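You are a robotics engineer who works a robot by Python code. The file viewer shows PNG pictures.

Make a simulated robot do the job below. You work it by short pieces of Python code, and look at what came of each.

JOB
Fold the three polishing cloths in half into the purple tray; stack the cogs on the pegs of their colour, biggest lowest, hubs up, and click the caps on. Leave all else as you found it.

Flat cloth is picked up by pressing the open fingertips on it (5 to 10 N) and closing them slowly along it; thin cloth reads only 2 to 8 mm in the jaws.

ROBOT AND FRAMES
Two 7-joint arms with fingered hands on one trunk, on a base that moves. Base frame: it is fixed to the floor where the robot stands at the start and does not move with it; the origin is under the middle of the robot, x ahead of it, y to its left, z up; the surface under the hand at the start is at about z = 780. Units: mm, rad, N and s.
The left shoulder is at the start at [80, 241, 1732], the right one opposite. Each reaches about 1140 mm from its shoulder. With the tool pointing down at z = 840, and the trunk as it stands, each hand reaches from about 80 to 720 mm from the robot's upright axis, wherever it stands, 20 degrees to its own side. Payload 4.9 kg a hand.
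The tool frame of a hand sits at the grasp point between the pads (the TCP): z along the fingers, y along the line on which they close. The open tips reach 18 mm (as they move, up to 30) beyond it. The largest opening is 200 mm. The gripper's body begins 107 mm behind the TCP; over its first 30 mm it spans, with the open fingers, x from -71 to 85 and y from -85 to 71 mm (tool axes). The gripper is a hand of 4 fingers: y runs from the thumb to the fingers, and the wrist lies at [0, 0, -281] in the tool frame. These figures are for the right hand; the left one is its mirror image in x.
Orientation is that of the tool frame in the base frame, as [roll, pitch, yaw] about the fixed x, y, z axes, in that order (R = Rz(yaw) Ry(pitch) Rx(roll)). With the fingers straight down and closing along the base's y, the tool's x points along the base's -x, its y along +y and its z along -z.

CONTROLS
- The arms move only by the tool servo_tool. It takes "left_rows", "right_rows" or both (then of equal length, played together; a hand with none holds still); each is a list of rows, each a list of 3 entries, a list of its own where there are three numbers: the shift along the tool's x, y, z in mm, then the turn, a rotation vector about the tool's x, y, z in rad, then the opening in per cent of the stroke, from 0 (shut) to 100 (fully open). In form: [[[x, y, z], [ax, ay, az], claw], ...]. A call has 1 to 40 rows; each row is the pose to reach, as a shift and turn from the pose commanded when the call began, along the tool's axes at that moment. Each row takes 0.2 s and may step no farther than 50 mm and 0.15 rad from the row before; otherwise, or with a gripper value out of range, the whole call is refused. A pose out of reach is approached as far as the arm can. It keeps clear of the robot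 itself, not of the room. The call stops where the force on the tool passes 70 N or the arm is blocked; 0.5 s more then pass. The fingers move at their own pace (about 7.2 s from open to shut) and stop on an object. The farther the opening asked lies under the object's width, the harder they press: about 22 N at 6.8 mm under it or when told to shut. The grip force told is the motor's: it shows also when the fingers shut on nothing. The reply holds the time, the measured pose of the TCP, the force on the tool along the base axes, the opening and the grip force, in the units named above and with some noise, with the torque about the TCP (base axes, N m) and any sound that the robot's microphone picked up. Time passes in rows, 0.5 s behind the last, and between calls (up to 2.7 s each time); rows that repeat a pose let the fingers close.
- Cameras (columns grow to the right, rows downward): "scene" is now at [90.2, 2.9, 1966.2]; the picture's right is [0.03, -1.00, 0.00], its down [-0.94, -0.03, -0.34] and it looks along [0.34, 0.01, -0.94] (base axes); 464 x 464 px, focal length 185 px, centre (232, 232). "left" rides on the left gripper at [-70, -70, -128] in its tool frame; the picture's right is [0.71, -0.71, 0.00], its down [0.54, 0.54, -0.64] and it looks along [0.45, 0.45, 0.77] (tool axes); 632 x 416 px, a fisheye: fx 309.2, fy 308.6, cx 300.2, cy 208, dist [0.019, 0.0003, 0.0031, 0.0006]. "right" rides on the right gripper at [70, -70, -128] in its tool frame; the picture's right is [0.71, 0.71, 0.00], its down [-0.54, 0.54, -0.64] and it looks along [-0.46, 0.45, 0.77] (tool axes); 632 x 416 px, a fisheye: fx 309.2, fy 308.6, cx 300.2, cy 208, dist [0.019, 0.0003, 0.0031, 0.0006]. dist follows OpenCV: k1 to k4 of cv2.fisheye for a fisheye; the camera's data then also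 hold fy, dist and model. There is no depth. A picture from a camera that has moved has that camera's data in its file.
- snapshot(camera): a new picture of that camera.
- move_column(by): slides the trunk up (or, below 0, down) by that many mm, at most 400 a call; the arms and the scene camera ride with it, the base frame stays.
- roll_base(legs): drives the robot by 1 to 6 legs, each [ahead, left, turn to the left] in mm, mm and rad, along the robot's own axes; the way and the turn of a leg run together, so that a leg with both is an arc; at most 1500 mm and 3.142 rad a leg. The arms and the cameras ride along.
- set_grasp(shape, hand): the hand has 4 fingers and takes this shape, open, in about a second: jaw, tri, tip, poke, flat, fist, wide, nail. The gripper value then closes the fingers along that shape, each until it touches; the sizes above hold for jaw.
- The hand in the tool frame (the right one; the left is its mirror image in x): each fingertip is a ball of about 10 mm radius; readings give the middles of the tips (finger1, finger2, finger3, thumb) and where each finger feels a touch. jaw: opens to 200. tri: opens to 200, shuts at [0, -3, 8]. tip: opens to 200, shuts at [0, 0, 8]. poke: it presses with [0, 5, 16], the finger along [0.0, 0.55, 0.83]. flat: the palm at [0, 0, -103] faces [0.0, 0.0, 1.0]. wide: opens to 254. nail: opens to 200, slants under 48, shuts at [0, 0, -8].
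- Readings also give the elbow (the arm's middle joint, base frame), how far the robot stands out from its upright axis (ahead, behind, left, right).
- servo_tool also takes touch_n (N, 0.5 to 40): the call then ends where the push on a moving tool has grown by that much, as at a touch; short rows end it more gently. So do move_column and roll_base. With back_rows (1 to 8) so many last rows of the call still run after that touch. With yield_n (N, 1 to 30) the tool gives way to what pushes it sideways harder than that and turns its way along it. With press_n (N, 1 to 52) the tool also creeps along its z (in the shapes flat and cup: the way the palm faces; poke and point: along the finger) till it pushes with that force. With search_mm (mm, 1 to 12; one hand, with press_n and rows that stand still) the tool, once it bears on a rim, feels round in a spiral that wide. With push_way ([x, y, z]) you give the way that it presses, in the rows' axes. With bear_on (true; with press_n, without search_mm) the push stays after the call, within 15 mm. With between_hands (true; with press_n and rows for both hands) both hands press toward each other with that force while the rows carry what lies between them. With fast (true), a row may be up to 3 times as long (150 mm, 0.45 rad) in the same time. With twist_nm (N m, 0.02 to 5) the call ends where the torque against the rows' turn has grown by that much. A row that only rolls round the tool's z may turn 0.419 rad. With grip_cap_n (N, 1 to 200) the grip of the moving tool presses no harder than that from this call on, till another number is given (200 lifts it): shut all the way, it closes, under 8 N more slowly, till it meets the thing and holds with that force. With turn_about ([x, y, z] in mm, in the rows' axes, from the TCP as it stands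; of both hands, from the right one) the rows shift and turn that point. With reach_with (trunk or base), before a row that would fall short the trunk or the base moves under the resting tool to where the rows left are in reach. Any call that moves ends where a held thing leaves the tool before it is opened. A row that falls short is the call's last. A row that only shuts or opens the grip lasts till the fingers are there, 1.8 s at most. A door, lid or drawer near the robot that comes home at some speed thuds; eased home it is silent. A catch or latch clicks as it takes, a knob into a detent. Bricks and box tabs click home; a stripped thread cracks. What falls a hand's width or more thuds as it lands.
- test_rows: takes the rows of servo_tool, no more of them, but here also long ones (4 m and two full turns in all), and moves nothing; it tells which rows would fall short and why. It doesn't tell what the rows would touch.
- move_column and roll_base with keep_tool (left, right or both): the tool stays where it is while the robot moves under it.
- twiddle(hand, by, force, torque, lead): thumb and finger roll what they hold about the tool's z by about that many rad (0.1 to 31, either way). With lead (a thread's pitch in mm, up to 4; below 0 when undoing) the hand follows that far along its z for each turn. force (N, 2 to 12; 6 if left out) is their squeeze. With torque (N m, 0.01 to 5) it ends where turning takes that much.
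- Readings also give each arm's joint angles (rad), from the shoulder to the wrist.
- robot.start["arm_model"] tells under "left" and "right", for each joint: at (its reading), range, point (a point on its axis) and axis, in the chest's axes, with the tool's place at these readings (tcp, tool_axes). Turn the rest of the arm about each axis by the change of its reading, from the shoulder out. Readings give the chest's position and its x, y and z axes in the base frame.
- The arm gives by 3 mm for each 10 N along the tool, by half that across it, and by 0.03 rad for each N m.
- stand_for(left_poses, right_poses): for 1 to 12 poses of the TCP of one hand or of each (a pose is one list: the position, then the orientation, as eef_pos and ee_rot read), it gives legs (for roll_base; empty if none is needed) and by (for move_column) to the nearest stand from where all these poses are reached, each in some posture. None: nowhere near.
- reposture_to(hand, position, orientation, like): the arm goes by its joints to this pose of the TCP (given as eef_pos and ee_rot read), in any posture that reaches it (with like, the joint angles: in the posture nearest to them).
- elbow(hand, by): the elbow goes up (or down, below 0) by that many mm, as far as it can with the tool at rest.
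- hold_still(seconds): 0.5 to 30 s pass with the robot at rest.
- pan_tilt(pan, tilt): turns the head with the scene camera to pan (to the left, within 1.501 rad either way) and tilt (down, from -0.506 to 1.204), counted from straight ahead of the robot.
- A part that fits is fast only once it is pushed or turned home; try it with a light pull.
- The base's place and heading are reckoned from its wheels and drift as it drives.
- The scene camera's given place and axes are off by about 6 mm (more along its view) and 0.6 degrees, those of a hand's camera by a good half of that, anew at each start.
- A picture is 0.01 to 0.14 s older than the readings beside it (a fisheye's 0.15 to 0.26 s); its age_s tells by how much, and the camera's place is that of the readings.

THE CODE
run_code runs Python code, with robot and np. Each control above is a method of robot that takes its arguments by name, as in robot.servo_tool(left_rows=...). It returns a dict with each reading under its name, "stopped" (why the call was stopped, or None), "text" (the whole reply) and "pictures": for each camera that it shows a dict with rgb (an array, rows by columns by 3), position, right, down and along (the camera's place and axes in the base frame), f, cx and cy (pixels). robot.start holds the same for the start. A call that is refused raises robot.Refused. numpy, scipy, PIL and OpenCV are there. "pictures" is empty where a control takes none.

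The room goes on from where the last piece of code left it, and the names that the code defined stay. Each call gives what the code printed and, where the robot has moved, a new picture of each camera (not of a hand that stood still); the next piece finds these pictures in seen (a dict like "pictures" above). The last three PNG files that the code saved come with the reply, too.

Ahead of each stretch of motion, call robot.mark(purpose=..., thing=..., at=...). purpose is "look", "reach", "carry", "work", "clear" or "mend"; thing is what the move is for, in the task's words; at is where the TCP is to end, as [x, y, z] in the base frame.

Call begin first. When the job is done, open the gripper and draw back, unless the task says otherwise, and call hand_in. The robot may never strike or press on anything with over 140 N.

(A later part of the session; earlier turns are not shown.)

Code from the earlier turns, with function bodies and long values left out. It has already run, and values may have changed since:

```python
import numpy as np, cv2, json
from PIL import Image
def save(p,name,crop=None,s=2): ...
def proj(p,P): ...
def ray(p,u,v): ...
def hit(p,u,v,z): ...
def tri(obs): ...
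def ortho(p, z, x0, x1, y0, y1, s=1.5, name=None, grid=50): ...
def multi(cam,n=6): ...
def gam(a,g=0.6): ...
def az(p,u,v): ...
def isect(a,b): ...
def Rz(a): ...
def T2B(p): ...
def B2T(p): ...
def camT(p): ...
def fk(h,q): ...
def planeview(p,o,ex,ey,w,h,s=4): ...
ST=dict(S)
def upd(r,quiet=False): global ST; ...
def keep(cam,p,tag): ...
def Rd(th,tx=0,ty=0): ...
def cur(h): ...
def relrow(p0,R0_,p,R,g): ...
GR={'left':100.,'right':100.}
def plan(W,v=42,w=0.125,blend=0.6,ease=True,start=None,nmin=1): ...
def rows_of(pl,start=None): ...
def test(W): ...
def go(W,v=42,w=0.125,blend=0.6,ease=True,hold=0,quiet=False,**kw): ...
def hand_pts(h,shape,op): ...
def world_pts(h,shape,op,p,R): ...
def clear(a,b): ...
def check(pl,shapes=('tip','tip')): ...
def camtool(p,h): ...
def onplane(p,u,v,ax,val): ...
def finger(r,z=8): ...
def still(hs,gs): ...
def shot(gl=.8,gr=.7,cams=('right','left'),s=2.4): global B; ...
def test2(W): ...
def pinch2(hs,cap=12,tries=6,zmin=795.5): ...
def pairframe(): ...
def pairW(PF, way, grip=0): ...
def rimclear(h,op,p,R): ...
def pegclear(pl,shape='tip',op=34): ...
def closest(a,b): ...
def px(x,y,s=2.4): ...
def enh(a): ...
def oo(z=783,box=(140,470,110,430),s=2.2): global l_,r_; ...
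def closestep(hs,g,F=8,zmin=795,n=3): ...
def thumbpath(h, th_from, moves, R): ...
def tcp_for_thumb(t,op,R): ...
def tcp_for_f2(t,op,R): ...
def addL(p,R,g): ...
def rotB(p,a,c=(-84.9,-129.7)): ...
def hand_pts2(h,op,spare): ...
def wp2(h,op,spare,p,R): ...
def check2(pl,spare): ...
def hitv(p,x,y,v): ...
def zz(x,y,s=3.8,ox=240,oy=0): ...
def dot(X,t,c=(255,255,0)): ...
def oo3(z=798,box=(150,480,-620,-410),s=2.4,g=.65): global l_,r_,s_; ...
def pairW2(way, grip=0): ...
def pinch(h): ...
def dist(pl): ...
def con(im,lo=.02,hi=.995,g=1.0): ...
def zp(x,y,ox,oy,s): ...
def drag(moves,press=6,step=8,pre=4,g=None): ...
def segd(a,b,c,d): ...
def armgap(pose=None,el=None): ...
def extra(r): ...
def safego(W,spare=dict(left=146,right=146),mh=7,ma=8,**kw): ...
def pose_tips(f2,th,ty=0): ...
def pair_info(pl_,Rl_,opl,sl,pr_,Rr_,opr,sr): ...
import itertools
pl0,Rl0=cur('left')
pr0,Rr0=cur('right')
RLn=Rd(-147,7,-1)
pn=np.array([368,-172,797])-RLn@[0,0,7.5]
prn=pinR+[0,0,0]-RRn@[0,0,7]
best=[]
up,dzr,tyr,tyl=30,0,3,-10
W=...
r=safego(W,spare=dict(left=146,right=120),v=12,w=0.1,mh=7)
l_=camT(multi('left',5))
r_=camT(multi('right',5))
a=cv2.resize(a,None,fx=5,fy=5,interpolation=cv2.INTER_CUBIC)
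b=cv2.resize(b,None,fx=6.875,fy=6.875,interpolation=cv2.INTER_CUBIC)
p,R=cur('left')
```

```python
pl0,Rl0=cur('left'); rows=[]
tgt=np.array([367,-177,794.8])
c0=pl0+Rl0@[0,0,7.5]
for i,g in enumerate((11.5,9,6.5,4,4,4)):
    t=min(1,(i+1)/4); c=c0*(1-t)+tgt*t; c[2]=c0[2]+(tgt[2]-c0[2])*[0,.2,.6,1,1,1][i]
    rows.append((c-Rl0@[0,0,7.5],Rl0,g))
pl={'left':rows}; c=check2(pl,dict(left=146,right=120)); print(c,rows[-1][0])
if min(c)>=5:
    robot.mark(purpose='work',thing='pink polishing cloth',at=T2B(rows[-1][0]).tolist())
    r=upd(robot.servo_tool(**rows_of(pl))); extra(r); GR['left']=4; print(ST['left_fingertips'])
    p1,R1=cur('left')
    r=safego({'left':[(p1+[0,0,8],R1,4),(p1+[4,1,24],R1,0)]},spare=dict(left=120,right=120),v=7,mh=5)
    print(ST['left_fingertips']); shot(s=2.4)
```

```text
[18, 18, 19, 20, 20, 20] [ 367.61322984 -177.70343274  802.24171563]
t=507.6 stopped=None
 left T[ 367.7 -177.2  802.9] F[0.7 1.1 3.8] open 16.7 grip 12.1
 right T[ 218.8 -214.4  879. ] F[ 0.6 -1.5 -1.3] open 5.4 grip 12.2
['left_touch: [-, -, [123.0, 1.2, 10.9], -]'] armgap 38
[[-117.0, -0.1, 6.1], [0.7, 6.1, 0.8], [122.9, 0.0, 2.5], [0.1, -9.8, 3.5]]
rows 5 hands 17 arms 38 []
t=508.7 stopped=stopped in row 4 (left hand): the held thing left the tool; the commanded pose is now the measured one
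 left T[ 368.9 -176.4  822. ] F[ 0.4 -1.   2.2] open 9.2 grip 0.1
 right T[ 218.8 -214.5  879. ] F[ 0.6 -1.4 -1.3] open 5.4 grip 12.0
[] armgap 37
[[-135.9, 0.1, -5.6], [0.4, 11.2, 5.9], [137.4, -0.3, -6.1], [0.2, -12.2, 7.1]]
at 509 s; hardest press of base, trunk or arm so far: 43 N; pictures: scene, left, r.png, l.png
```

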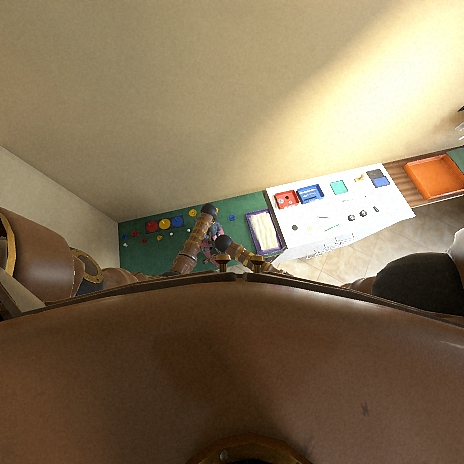

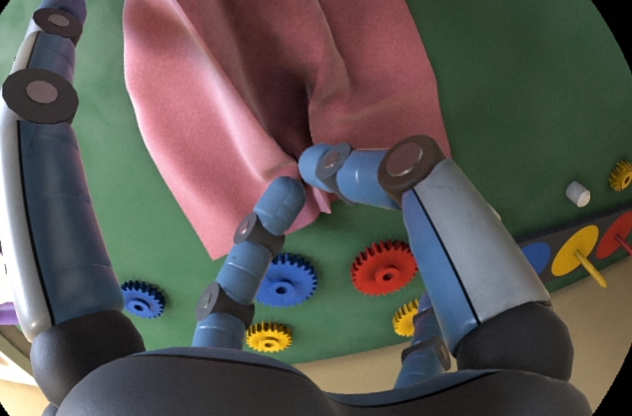

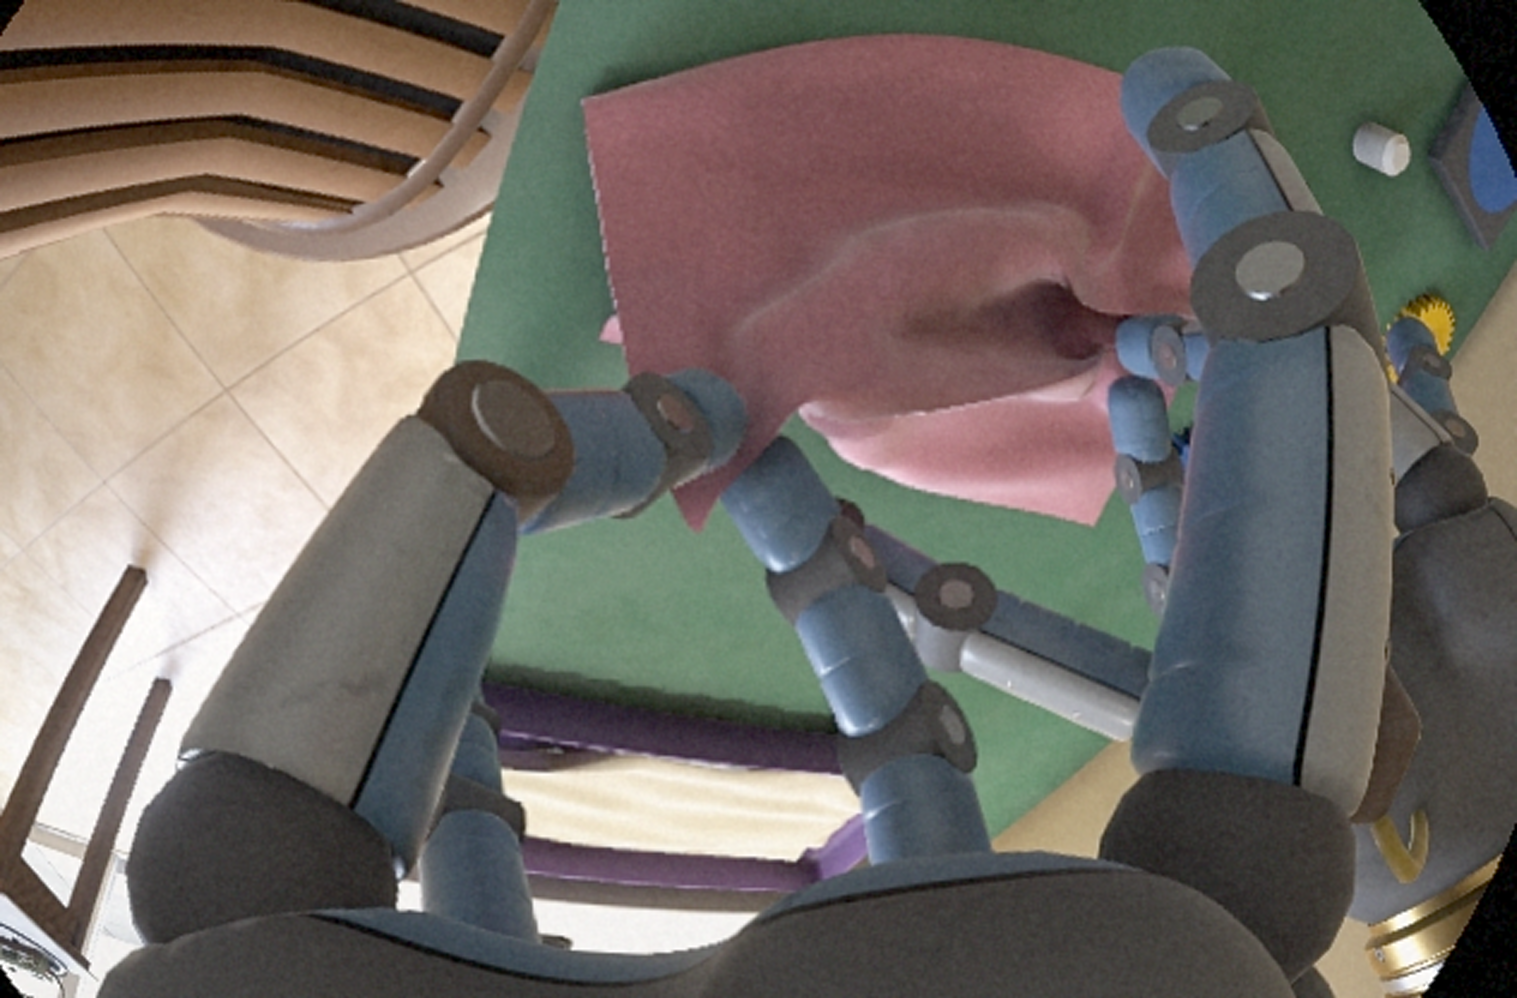

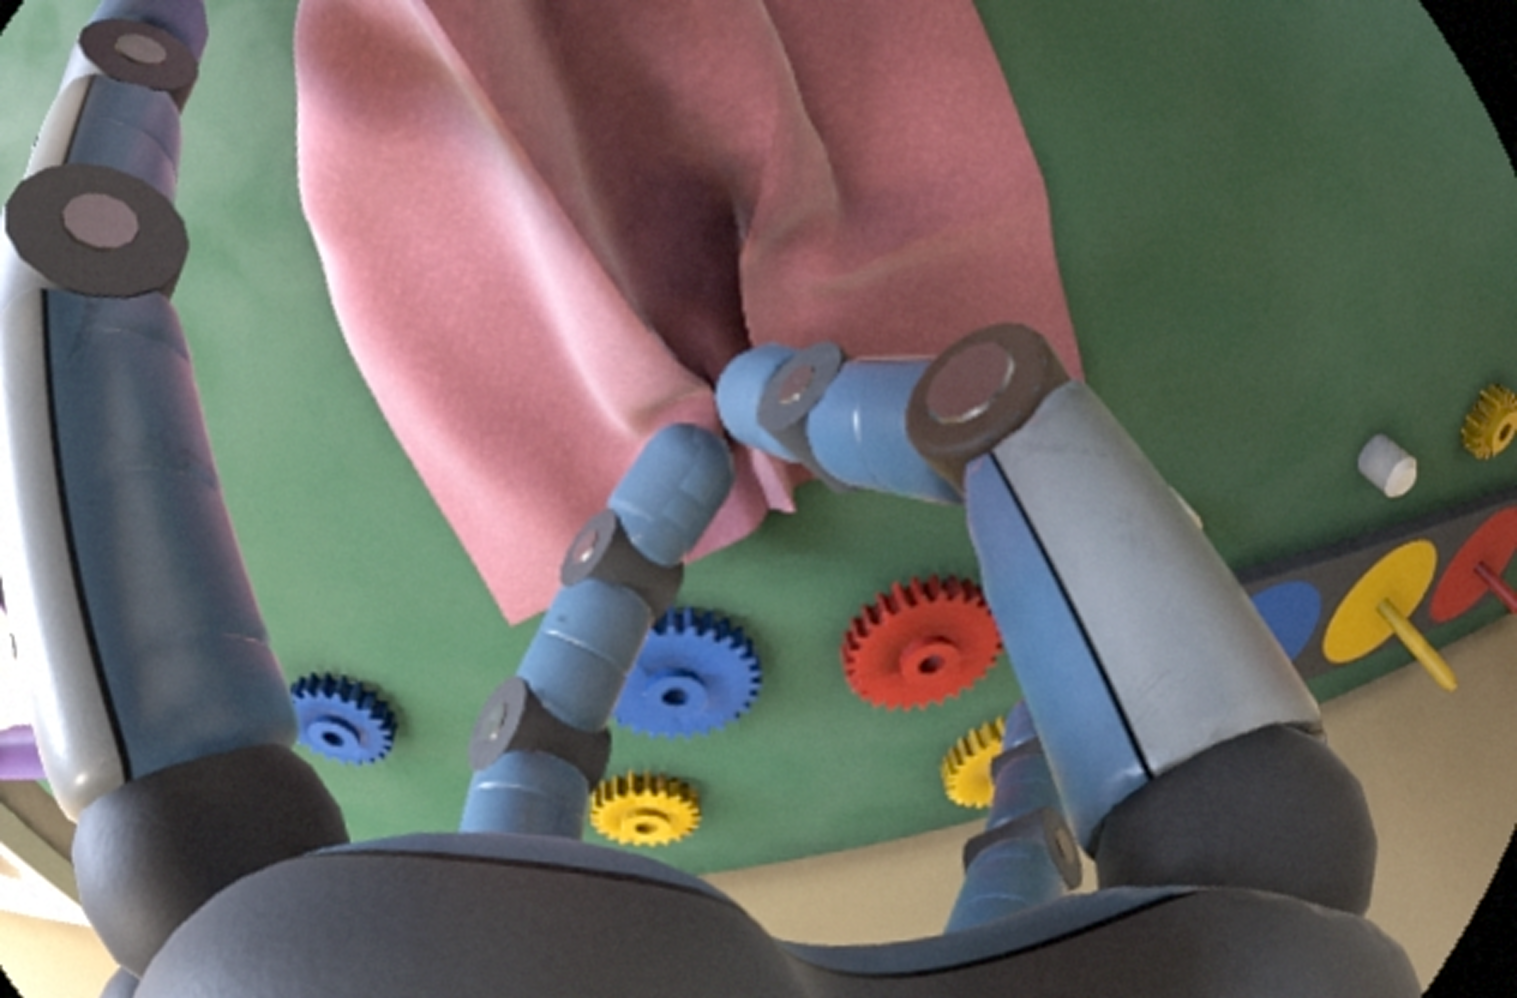

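```python
pl0,Rl0=cur('left'); pr0,Rr0=cur('right')
f2=np.array([392,-160,791.]); res=[]
for thl,tx,tyl in itertools.product((-152,-146,-140),(10,16),(-4,2)):
  RLn=Rd(thl,tx,tyl); pn=tcp_for_f2(f2,28,RLn)
  for th,tr,tyr in itertools.product((-120,-110,-100),(-8,0),(5,18)):
    RRn=Rd(th,tr,tyr); prn=np.array([209,-205,897.])-RRn@[0,0,7]
    c1=pair_info(pn,RLn,28,146,pr0,Rr0,0,120)[0]; c2=pair_info(pn,RLn,28,146,prn,RRn,0,120)[0]
    RP=Rd(thl,2,tyl); c3=pair_info(np.array([355,-169,804.]),RP,28,146,prn,RRn,0,120)[0]
    res.append((min(c1,c2,c3),c1,c2,c3,thl,tx,tyl,th,tr,tyr,armgap({'left':(pn,RLn),'right':(prn,RRn)})))
res.sort(key=lambda x:-x[0])
for x in res[:12]: print(x)
l_=camT(multi('left',5)); r_=camT(multi('right',5))
Image.fromarray(np.hstack([gam(ortho(p,783,280,460,-270,-60,s=4,grid=20),g) for p,g in ((r_,.6),(l_,.8))])).save('b.png')
```

```text
(38, 39, 58, 38, -140, 16, -4, -100, -8, 18, 108)
(35, 35, 54, 37, -146, 16, -4, -100, -8, 5, 57)
(35, 35, 60, 38, -146, 16, -4, -100, -8, 18, 104)
(32, 39, 55, 32, -140, 16, -4, -100, 0, 18, 97)
(31, 32, 55, 31, -140, 16, 2, -110, -8, 18, 91)
(30, 30, 53, 31, -152, 16, -4, -100, -8, 5, 54)
(30, 30, 53, 31, -152, 16, -4, -100, -8, 18, 101)
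(30, 35, 58, 30, -146, 16, -4, -100, 0, 18, 93)
(30, 39, 57, 30, -140, 16, -4, -110, -8, 5, 54)
(30, 39, 63, 30, -140, 16, -4, -110, -8, 18, 107)
(30, 39, 47, 30, -140, 16, -4, -100, -8, 5, 60)
(30, 39, 43, 30, -140, 16, -4, -100, 0, 5, 48)
at 509 s; hardest press of base, trunk or arm so far: 43 N; pictures: b.png
```

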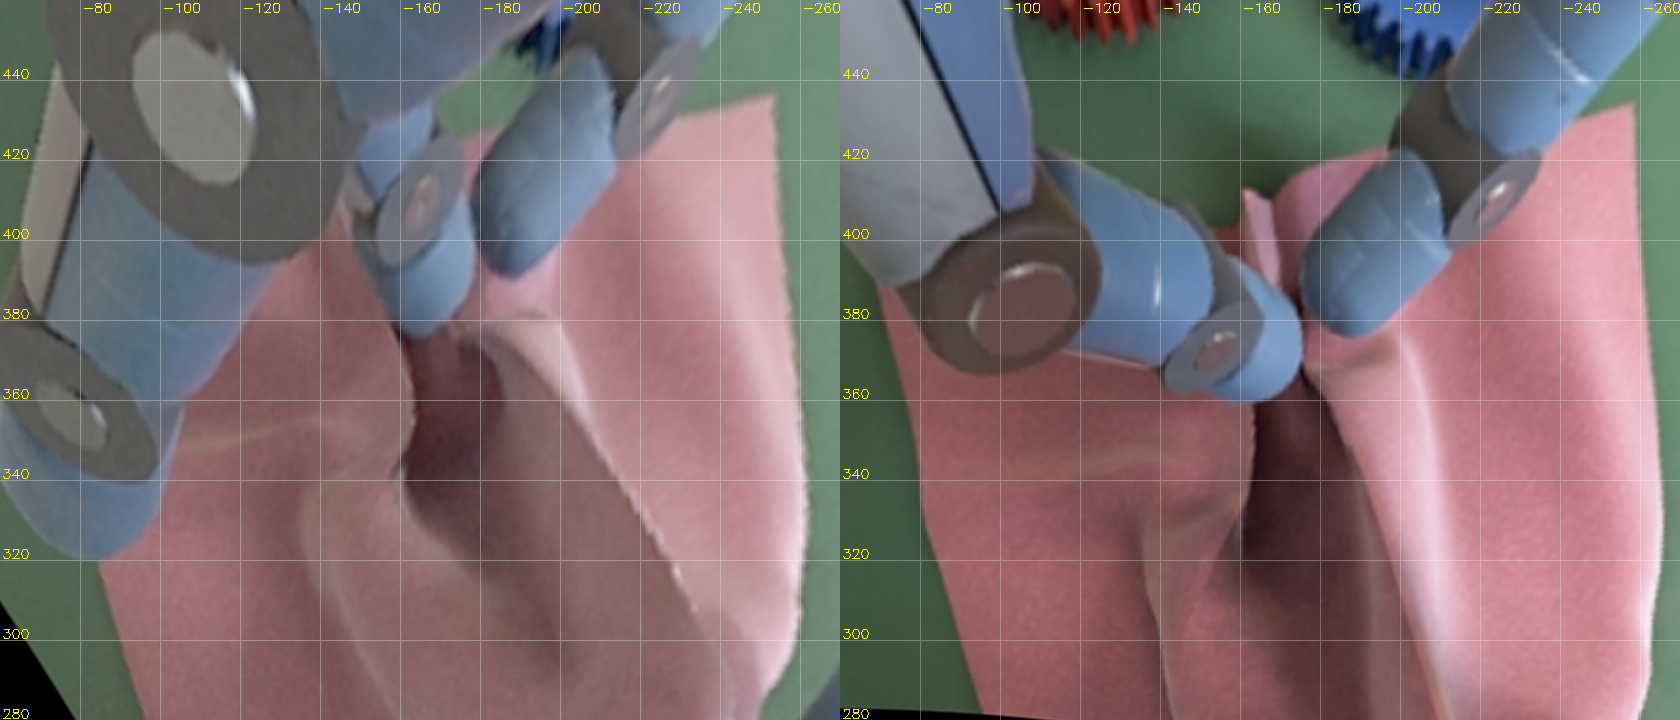

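```python
RLn=Rd(-149,14,-2); RRn=Rd(-110,-6,8)
f2=np.array([391,-159,790.5]); pn=tcp_for_f2(f2,28,RLn); print(pn)
robot.mark(purpose='mend',thing='pink polishing cloth',at=T2B(pn).tolist())
W={'left':[(np.r_[pn[:2]*.8+pl0[:2]*.2,826],Rd(-148,12,-2),14),(pn+[0,0,14],RLn,14),(pn,RLn,14)]}
r=safego(W,spare=dict(left=146,right=120),v=9,w=0.08,mh=7)
if r is not None:
    pr0,Rr0=cur('right'); prn=np.array([210,-205,895.])-RRn@[0,0,7]
    print('span now',np.linalg.norm(pr0+Rr0@[0,0,7]-[391,-159,782]),'then',np.linalg.norm(np.array([210,-205,895.])-[391,-159,782]))
    robot.mark(purpose='mend',thing='pink polishing cloth',at=T2B(prn).tolist())
    r=safego({'right':[(prn,RRn,0)]},spare=dict(left=146,right=120),v=7,w=0.06,mh=7)
    shot(s=2.4); print(ST['right_fingertips'])
```

```text
[ 380.24176051 -140.55319472  804.06376268]
rows 8 hands 14 arms 39 []
t=510.9 stopped=None
 left T[ 380.9 -140.5  805.1] F[ 0.2 -0.6  5.6] open 27.2 grip 0.0
 right T[ 218.7 -214.4  878.9] F[ 0.7 -1.6 -1.4] open 5.4 grip 11.7
[] armgap 68
span now 201.44118060812042 then 218.27963716297495
rows 6 hands 29 arms 70 []
t=512.5 stopped=None
 left T[ 380.3 -140.4  805. ] F[-1.2 -0.1  5.2] open 27.5 grip 0.1
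 right T[ 209.2 -206.3  902.2] F[ 2.6 -0.5 -3.2] open 5.4 grip 12.3
[] armgap 80
[[114.8, 0.0, 6.0], [-1.0, 10.1, 7.1], [-123.6, 0.4, 3.6], [0.7, -8.6, 6.9]]
at 513 s; hardest press of base, trunk or arm so far: 43 N; pictures: scene, right, left, r.png, l.png
```

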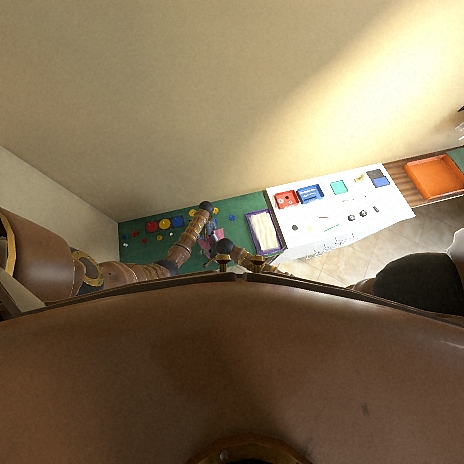

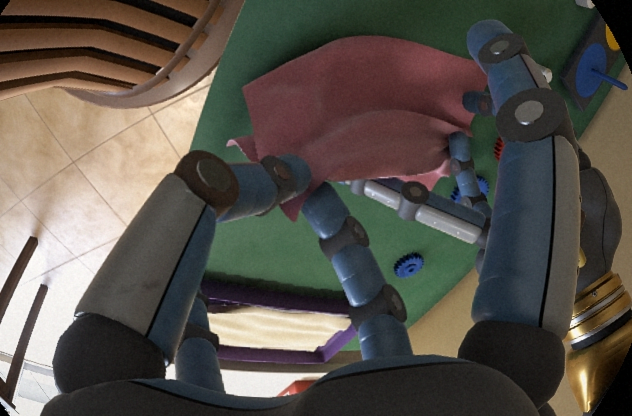

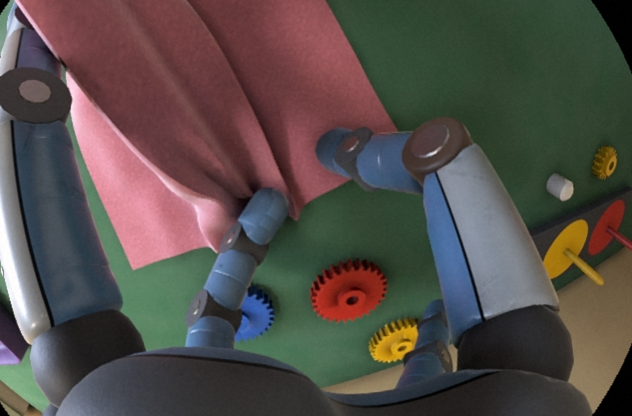

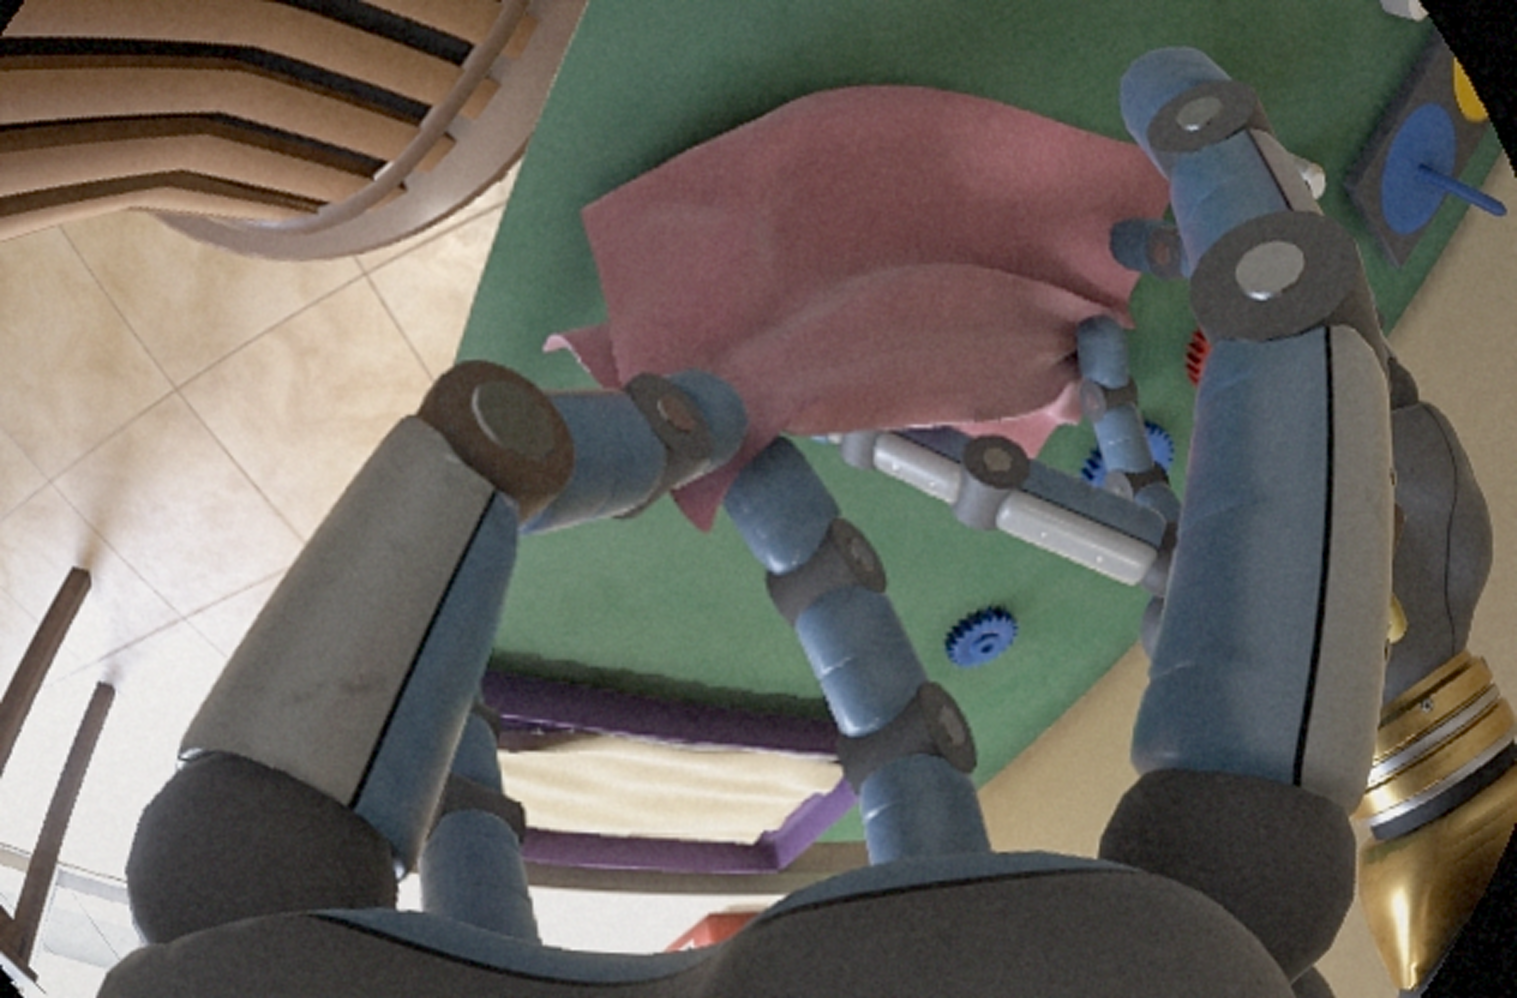

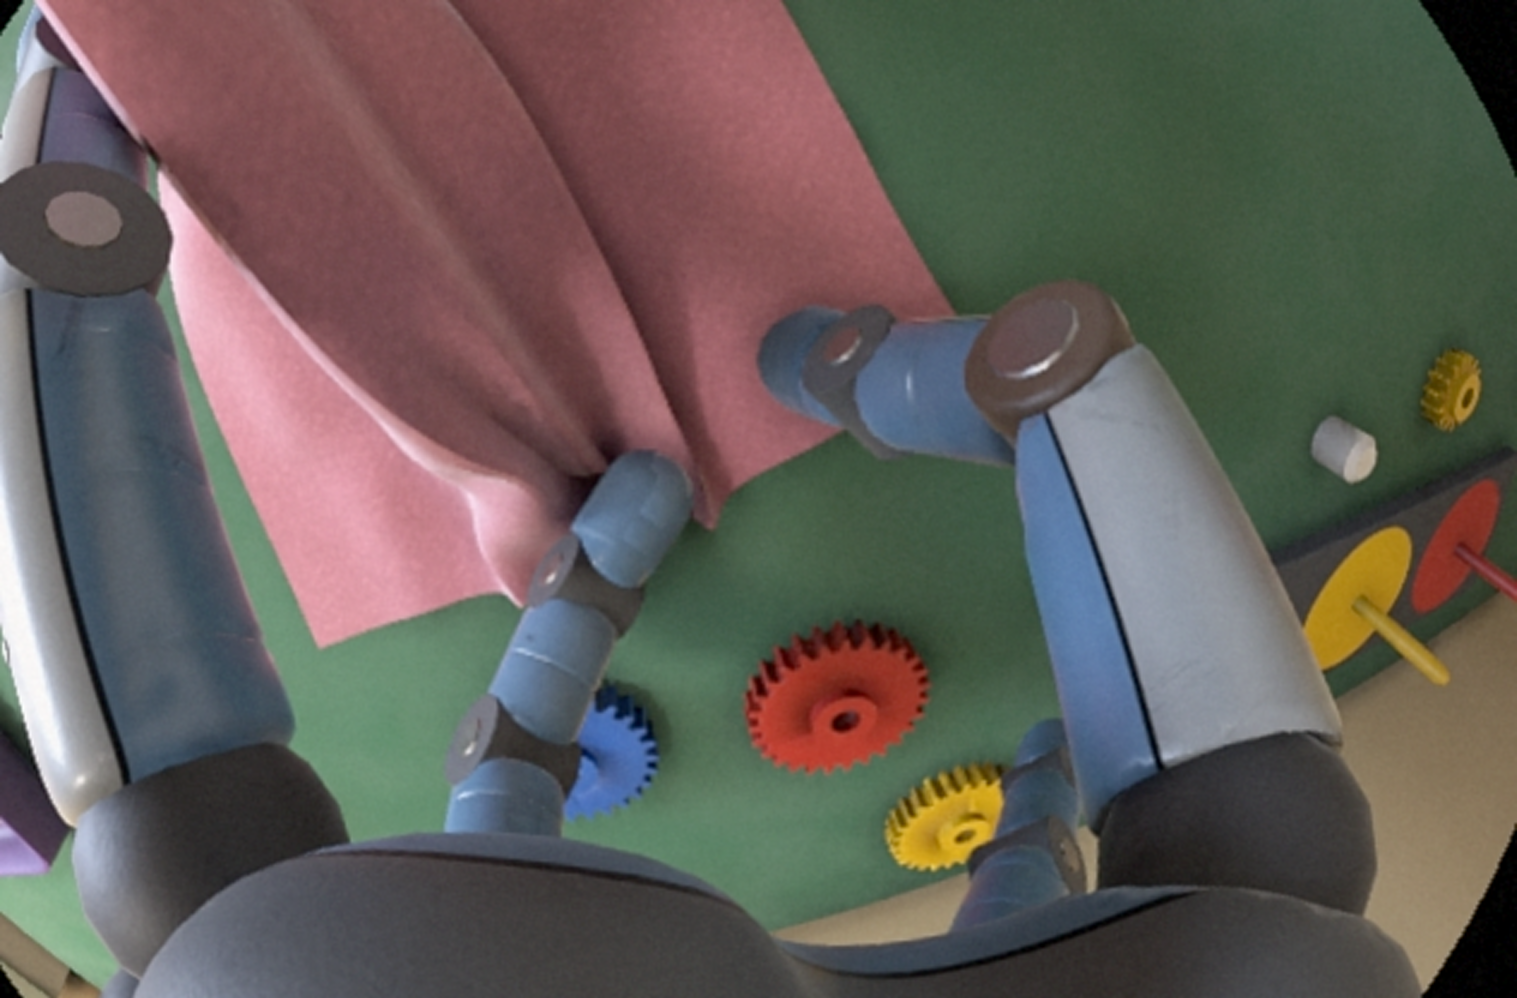

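```python
l_=camT(multi('left',5)); r_=camT(multi('right',5)); s_=camT(multi('scene',10))
Image.fromarray(np.hstack([gam(ortho(p,790,180,460,-280,-50,s=3,grid=20),g) for p,g in ((r_,.55),(l_,.75))])).save('b.png')
print(l_['position'],r_['position'])
save(gam(r_['rgb'],.55),'a.png',(200,20,520,240),5)
```

```text
[ 306.00090753 -142.06510688  948.6       ] [ 147.3082702 -129.2297316 1030.2      ]
at 513 s; hardest press of base, trunk or arm so far: 43 N; pictures: b.png, a.png
```

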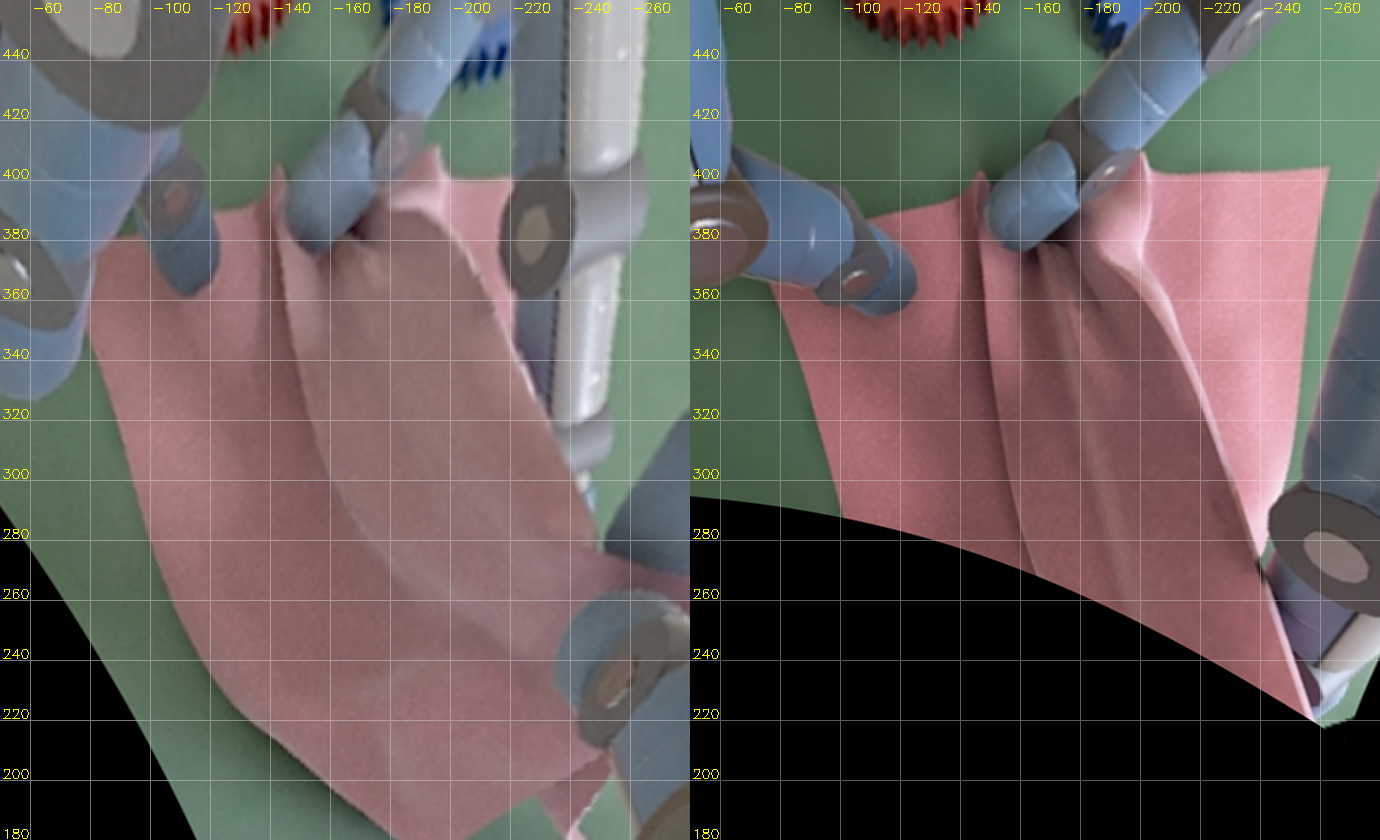

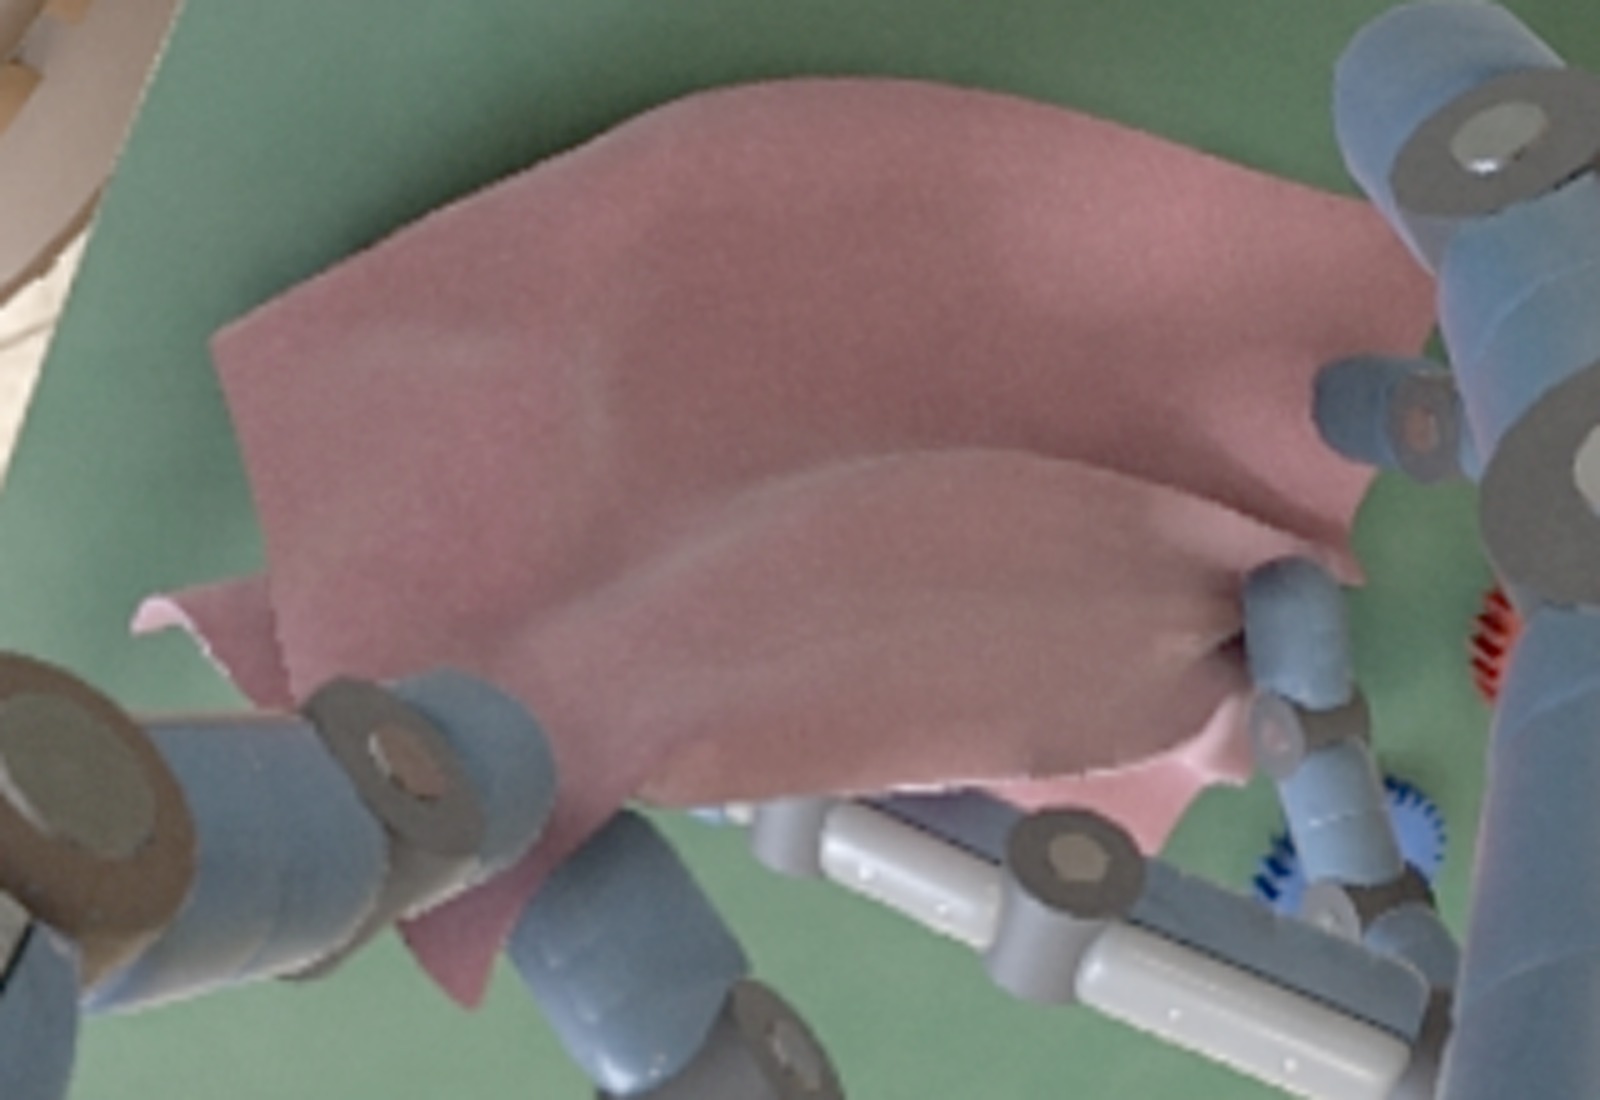

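```python
pl0,Rl0=cur('left'); pr0,Rr0=cur('right')
th0=np.array([367,-116,790.0]); th1=np.array([362,-36,790.0]); res=[]
for thl,tx,zr,vr,ur,thr in itertools.product((-152,-146,-140),(-10,-14),(875,890),(-150,-135,-120),(205,),(-110,-100)):
    RLn=Rd(thl,tx,1); RRn=Rd(thr,-4,10)
    a=tcp_for_thumb(th0,28,RLn); b=tcp_for_thumb(th1,28,RLn); prn=np.array([ur,vr,zr])
    c1=pair_info(a,RLn,28,146,pr0+[4,0,-8],Rr0,0,120)[0]; c2=pair_info(b,RLn,28,146,prn,RRn,0,120)[0]
    res.append((min(c1,c2),c1,c2,thl,tx,zr,vr,thr,armgap({'left':(b,RLn),'right':(prn,RRn)})))
res.sort(key=lambda x:-x[0])
for x in res[:14]: print(x)
```

```text
(-7, -7, 15, -152, -10, 875, -150, -110, 107)
(-7, -7, 25, -152, -10, 875, -150, -100, 110)
(-7, -7, 6, -152, -10, 875, -135, -110, 93)
(-7, -7, 19, -152, -10, 875, -135, -100, 96)
(-7, -7, -1, -152, -10, 875, -120, -110, 78)
(-7, -7, 16, -152, -10, 875, -120, -100, 82)
(-7, -7, 9, -152, -10, 890, -150, -110, 105)
(-7, -7, 20, -152, -10, 890, -150, -100, 108)
(-7, -7, -1, -152, -10, 890, -135, -110, 90)
(-7, -7, 15, -152, -10, 890, -135, -100, 93)
(-7, -7, -5, -152, -10, 890, -120, -110, 76)
(-7, -7, 14, -152, -10, 890, -120, -100, 79)
(-8, -8, 0, -140, -10, 875, -150, -110, 105)
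(-8, -8, 15, -140, -10, 875, -150, -100, 108)
at 513 s; hardest press of base, trunk or arm so far: 43 N; pictures: none, as the robot has not moved
```

```python
res=[]
for thl,(tx,op),zr,vr,thr in itertools.product((-158,-152,-146),((-8,50),(-7,64),(-6,80)),(870,885),(-160,-145,-130),(-105,-98)):
    RLn=Rd(thl,tx,1); RRn=Rd(thr,-4,10)
    a=tcp_for_thumb(th0,op,RLn); b=tcp_for_thumb(th1,op,RLn); prn=np.array([205,vr,zr])
    c1=pair_info(a,RLn,op,146,pr0+[3,0,-8],RRn,0,120)[0]; c2=pair_info(b,RLn,op,146,prn,RRn,0,120)[0]
    res.append((min(c1,c2),c1,c2,thl,tx,op,zr,vr,thr,armgap({'left':(b,RLn),'right':(prn,RRn)})))
res.sort(key=lambda x:-x[0])
for x in res[:8]: print(x)
for op in(50,64): 
    for x in [x for x in res if x[5]==op][:5]: print(x)
```

```text
(41, 41, 41, -146, -6, 80, 885, -130, -98, 75)
(39, 41, 39, -146, -6, 80, 870, -160, -98, 105)
(39, 41, 39, -146, -6, 80, 870, -130, -98, 78)
(38, 41, 38, -146, -6, 80, 870, -145, -98, 92)
(37, 37, 40, -152, -6, 80, 870, -160, -98, 105)
(37, 37, 38, -152, -6, 80, 885, -130, -98, 75)
(37, 41, 37, -146, -6, 80, 885, -160, -98, 103)
(37, 41, 37, -146, -6, 80, 885, -145, -98, 89)
(25, 25, 42, -158, -8, 50, 870, -160, -98, 114)
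(25, 25, 33, -158, -8, 50, 870, -145, -98, 100)
(25, 25, 25, -158, -8, 50, 870, -130, -98, 86)
(25, 25, 36, -158, -8, 50, 885, -160, -98, 111)
(25, 25, 31, -158, -8, 50, 885, -145, -98, 97)
(33, 33, 35, -146, -7, 64, 870, -160, -98, 109)
(33, 33, 33, -146, -7, 64, 870, -145, -98, 96)
(33, 33, 33, -146, -7, 64, 870, -130, -98, 82)
(33, 33, 33, -146, -7, 64, 885, -130, -98, 79)
(31, 33, 31, -146, -7, 64, 885, -160, -98, 107)
at 513 s; hardest press of base, trunk or arm so far: 43 N; pictures: none, as the robot has not moved
```

```python
RLn=Rd(-157,-8,1); RRn=Rd(-101,-4,10); op=54
a=tcp_for_thumb(th0,op,RLn); b=tcp_for_thumb(th1,op,RLn); prn=np.array([205,-142,872.]); pr1=pr0+[5,2,-14]; print(a,b)
W={'left':[(pl0+[0,-1,10],Rd(-150,12,-1),27),((pl0+a)/2+[0,-3,17],Rd(-154,2,0),27),(a+[0,0,12],RLn,27),(a,RLn,27)],
   'right':[(pr0+[3,0,-8],Rd(-106,-5,9),0),(pr1,RRn,0),(pr1,RRn,0),(pr1,RRn,0)]}
robot.mark(purpose='mend',thing='pink polishing cloth',at=T2B(b).tolist())
r=safego(W,spare=dict(left=146,right=120),v=9,w=0.09,mh=7)
if r is not None:
    r=safego({'left':[(b,RLn,27)],'right':[(prn,RRn,0)]},spare=dict(left=146,right=120),v=11,w=0.09,mh=7)
    l_=camT(multi('left',4)); r_=camT(multi('right',4))
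    Image.fromarray(np.hstack([gam(ortho(p,783,180,460,-280,20,s=3,grid=20),g) for p,g in ((r_,.55),(l_,.75))])).save('b.png')
    save(gam(l_['rgb'],.8),'l.png',None,2.4); print(ST['right_fingertips'])
```

```text
[ 380.75286868 -148.75705641  803.0703427 ] [375.75286868 -68.75705641 803.0703427 ]
rows 8 hands 18 arms 80 []
t=514.5 stopped=None
 left T[ 380.7 -148.5  804.5] F[0.3 1.3 5.6] open 53.7 grip 0.1
 right T[ 213.7 -203.5  888.1] F[-0.  -0.7  1.1] open 5.4 grip 11.8
[] armgap 73
rows 9 hands 19 arms 66 []
t=517.4 stopped=None
 left T[376.4 -72.2 804. ] F[ 1.  -7.7 13.3] open 54.4 grip 0.0
 right T[ 205.7 -142.   872.4] F[ 0.7 -2.  -0.9] open 5.4 grip 12.1
['left_touch: [-, -, -, [-6.3, -37.2, 19.1]]'] armgap 61
[[114.8, 0.0, 6.0], [-1.0, 10.1, 7.1], [-123.6, 0.4, 3.6], [0.7, -8.6, 6.9]]
at 521 s; hardest press of base, trunk or arm so far: 43 N; pictures: scene, right, left, b.png, l.png
```

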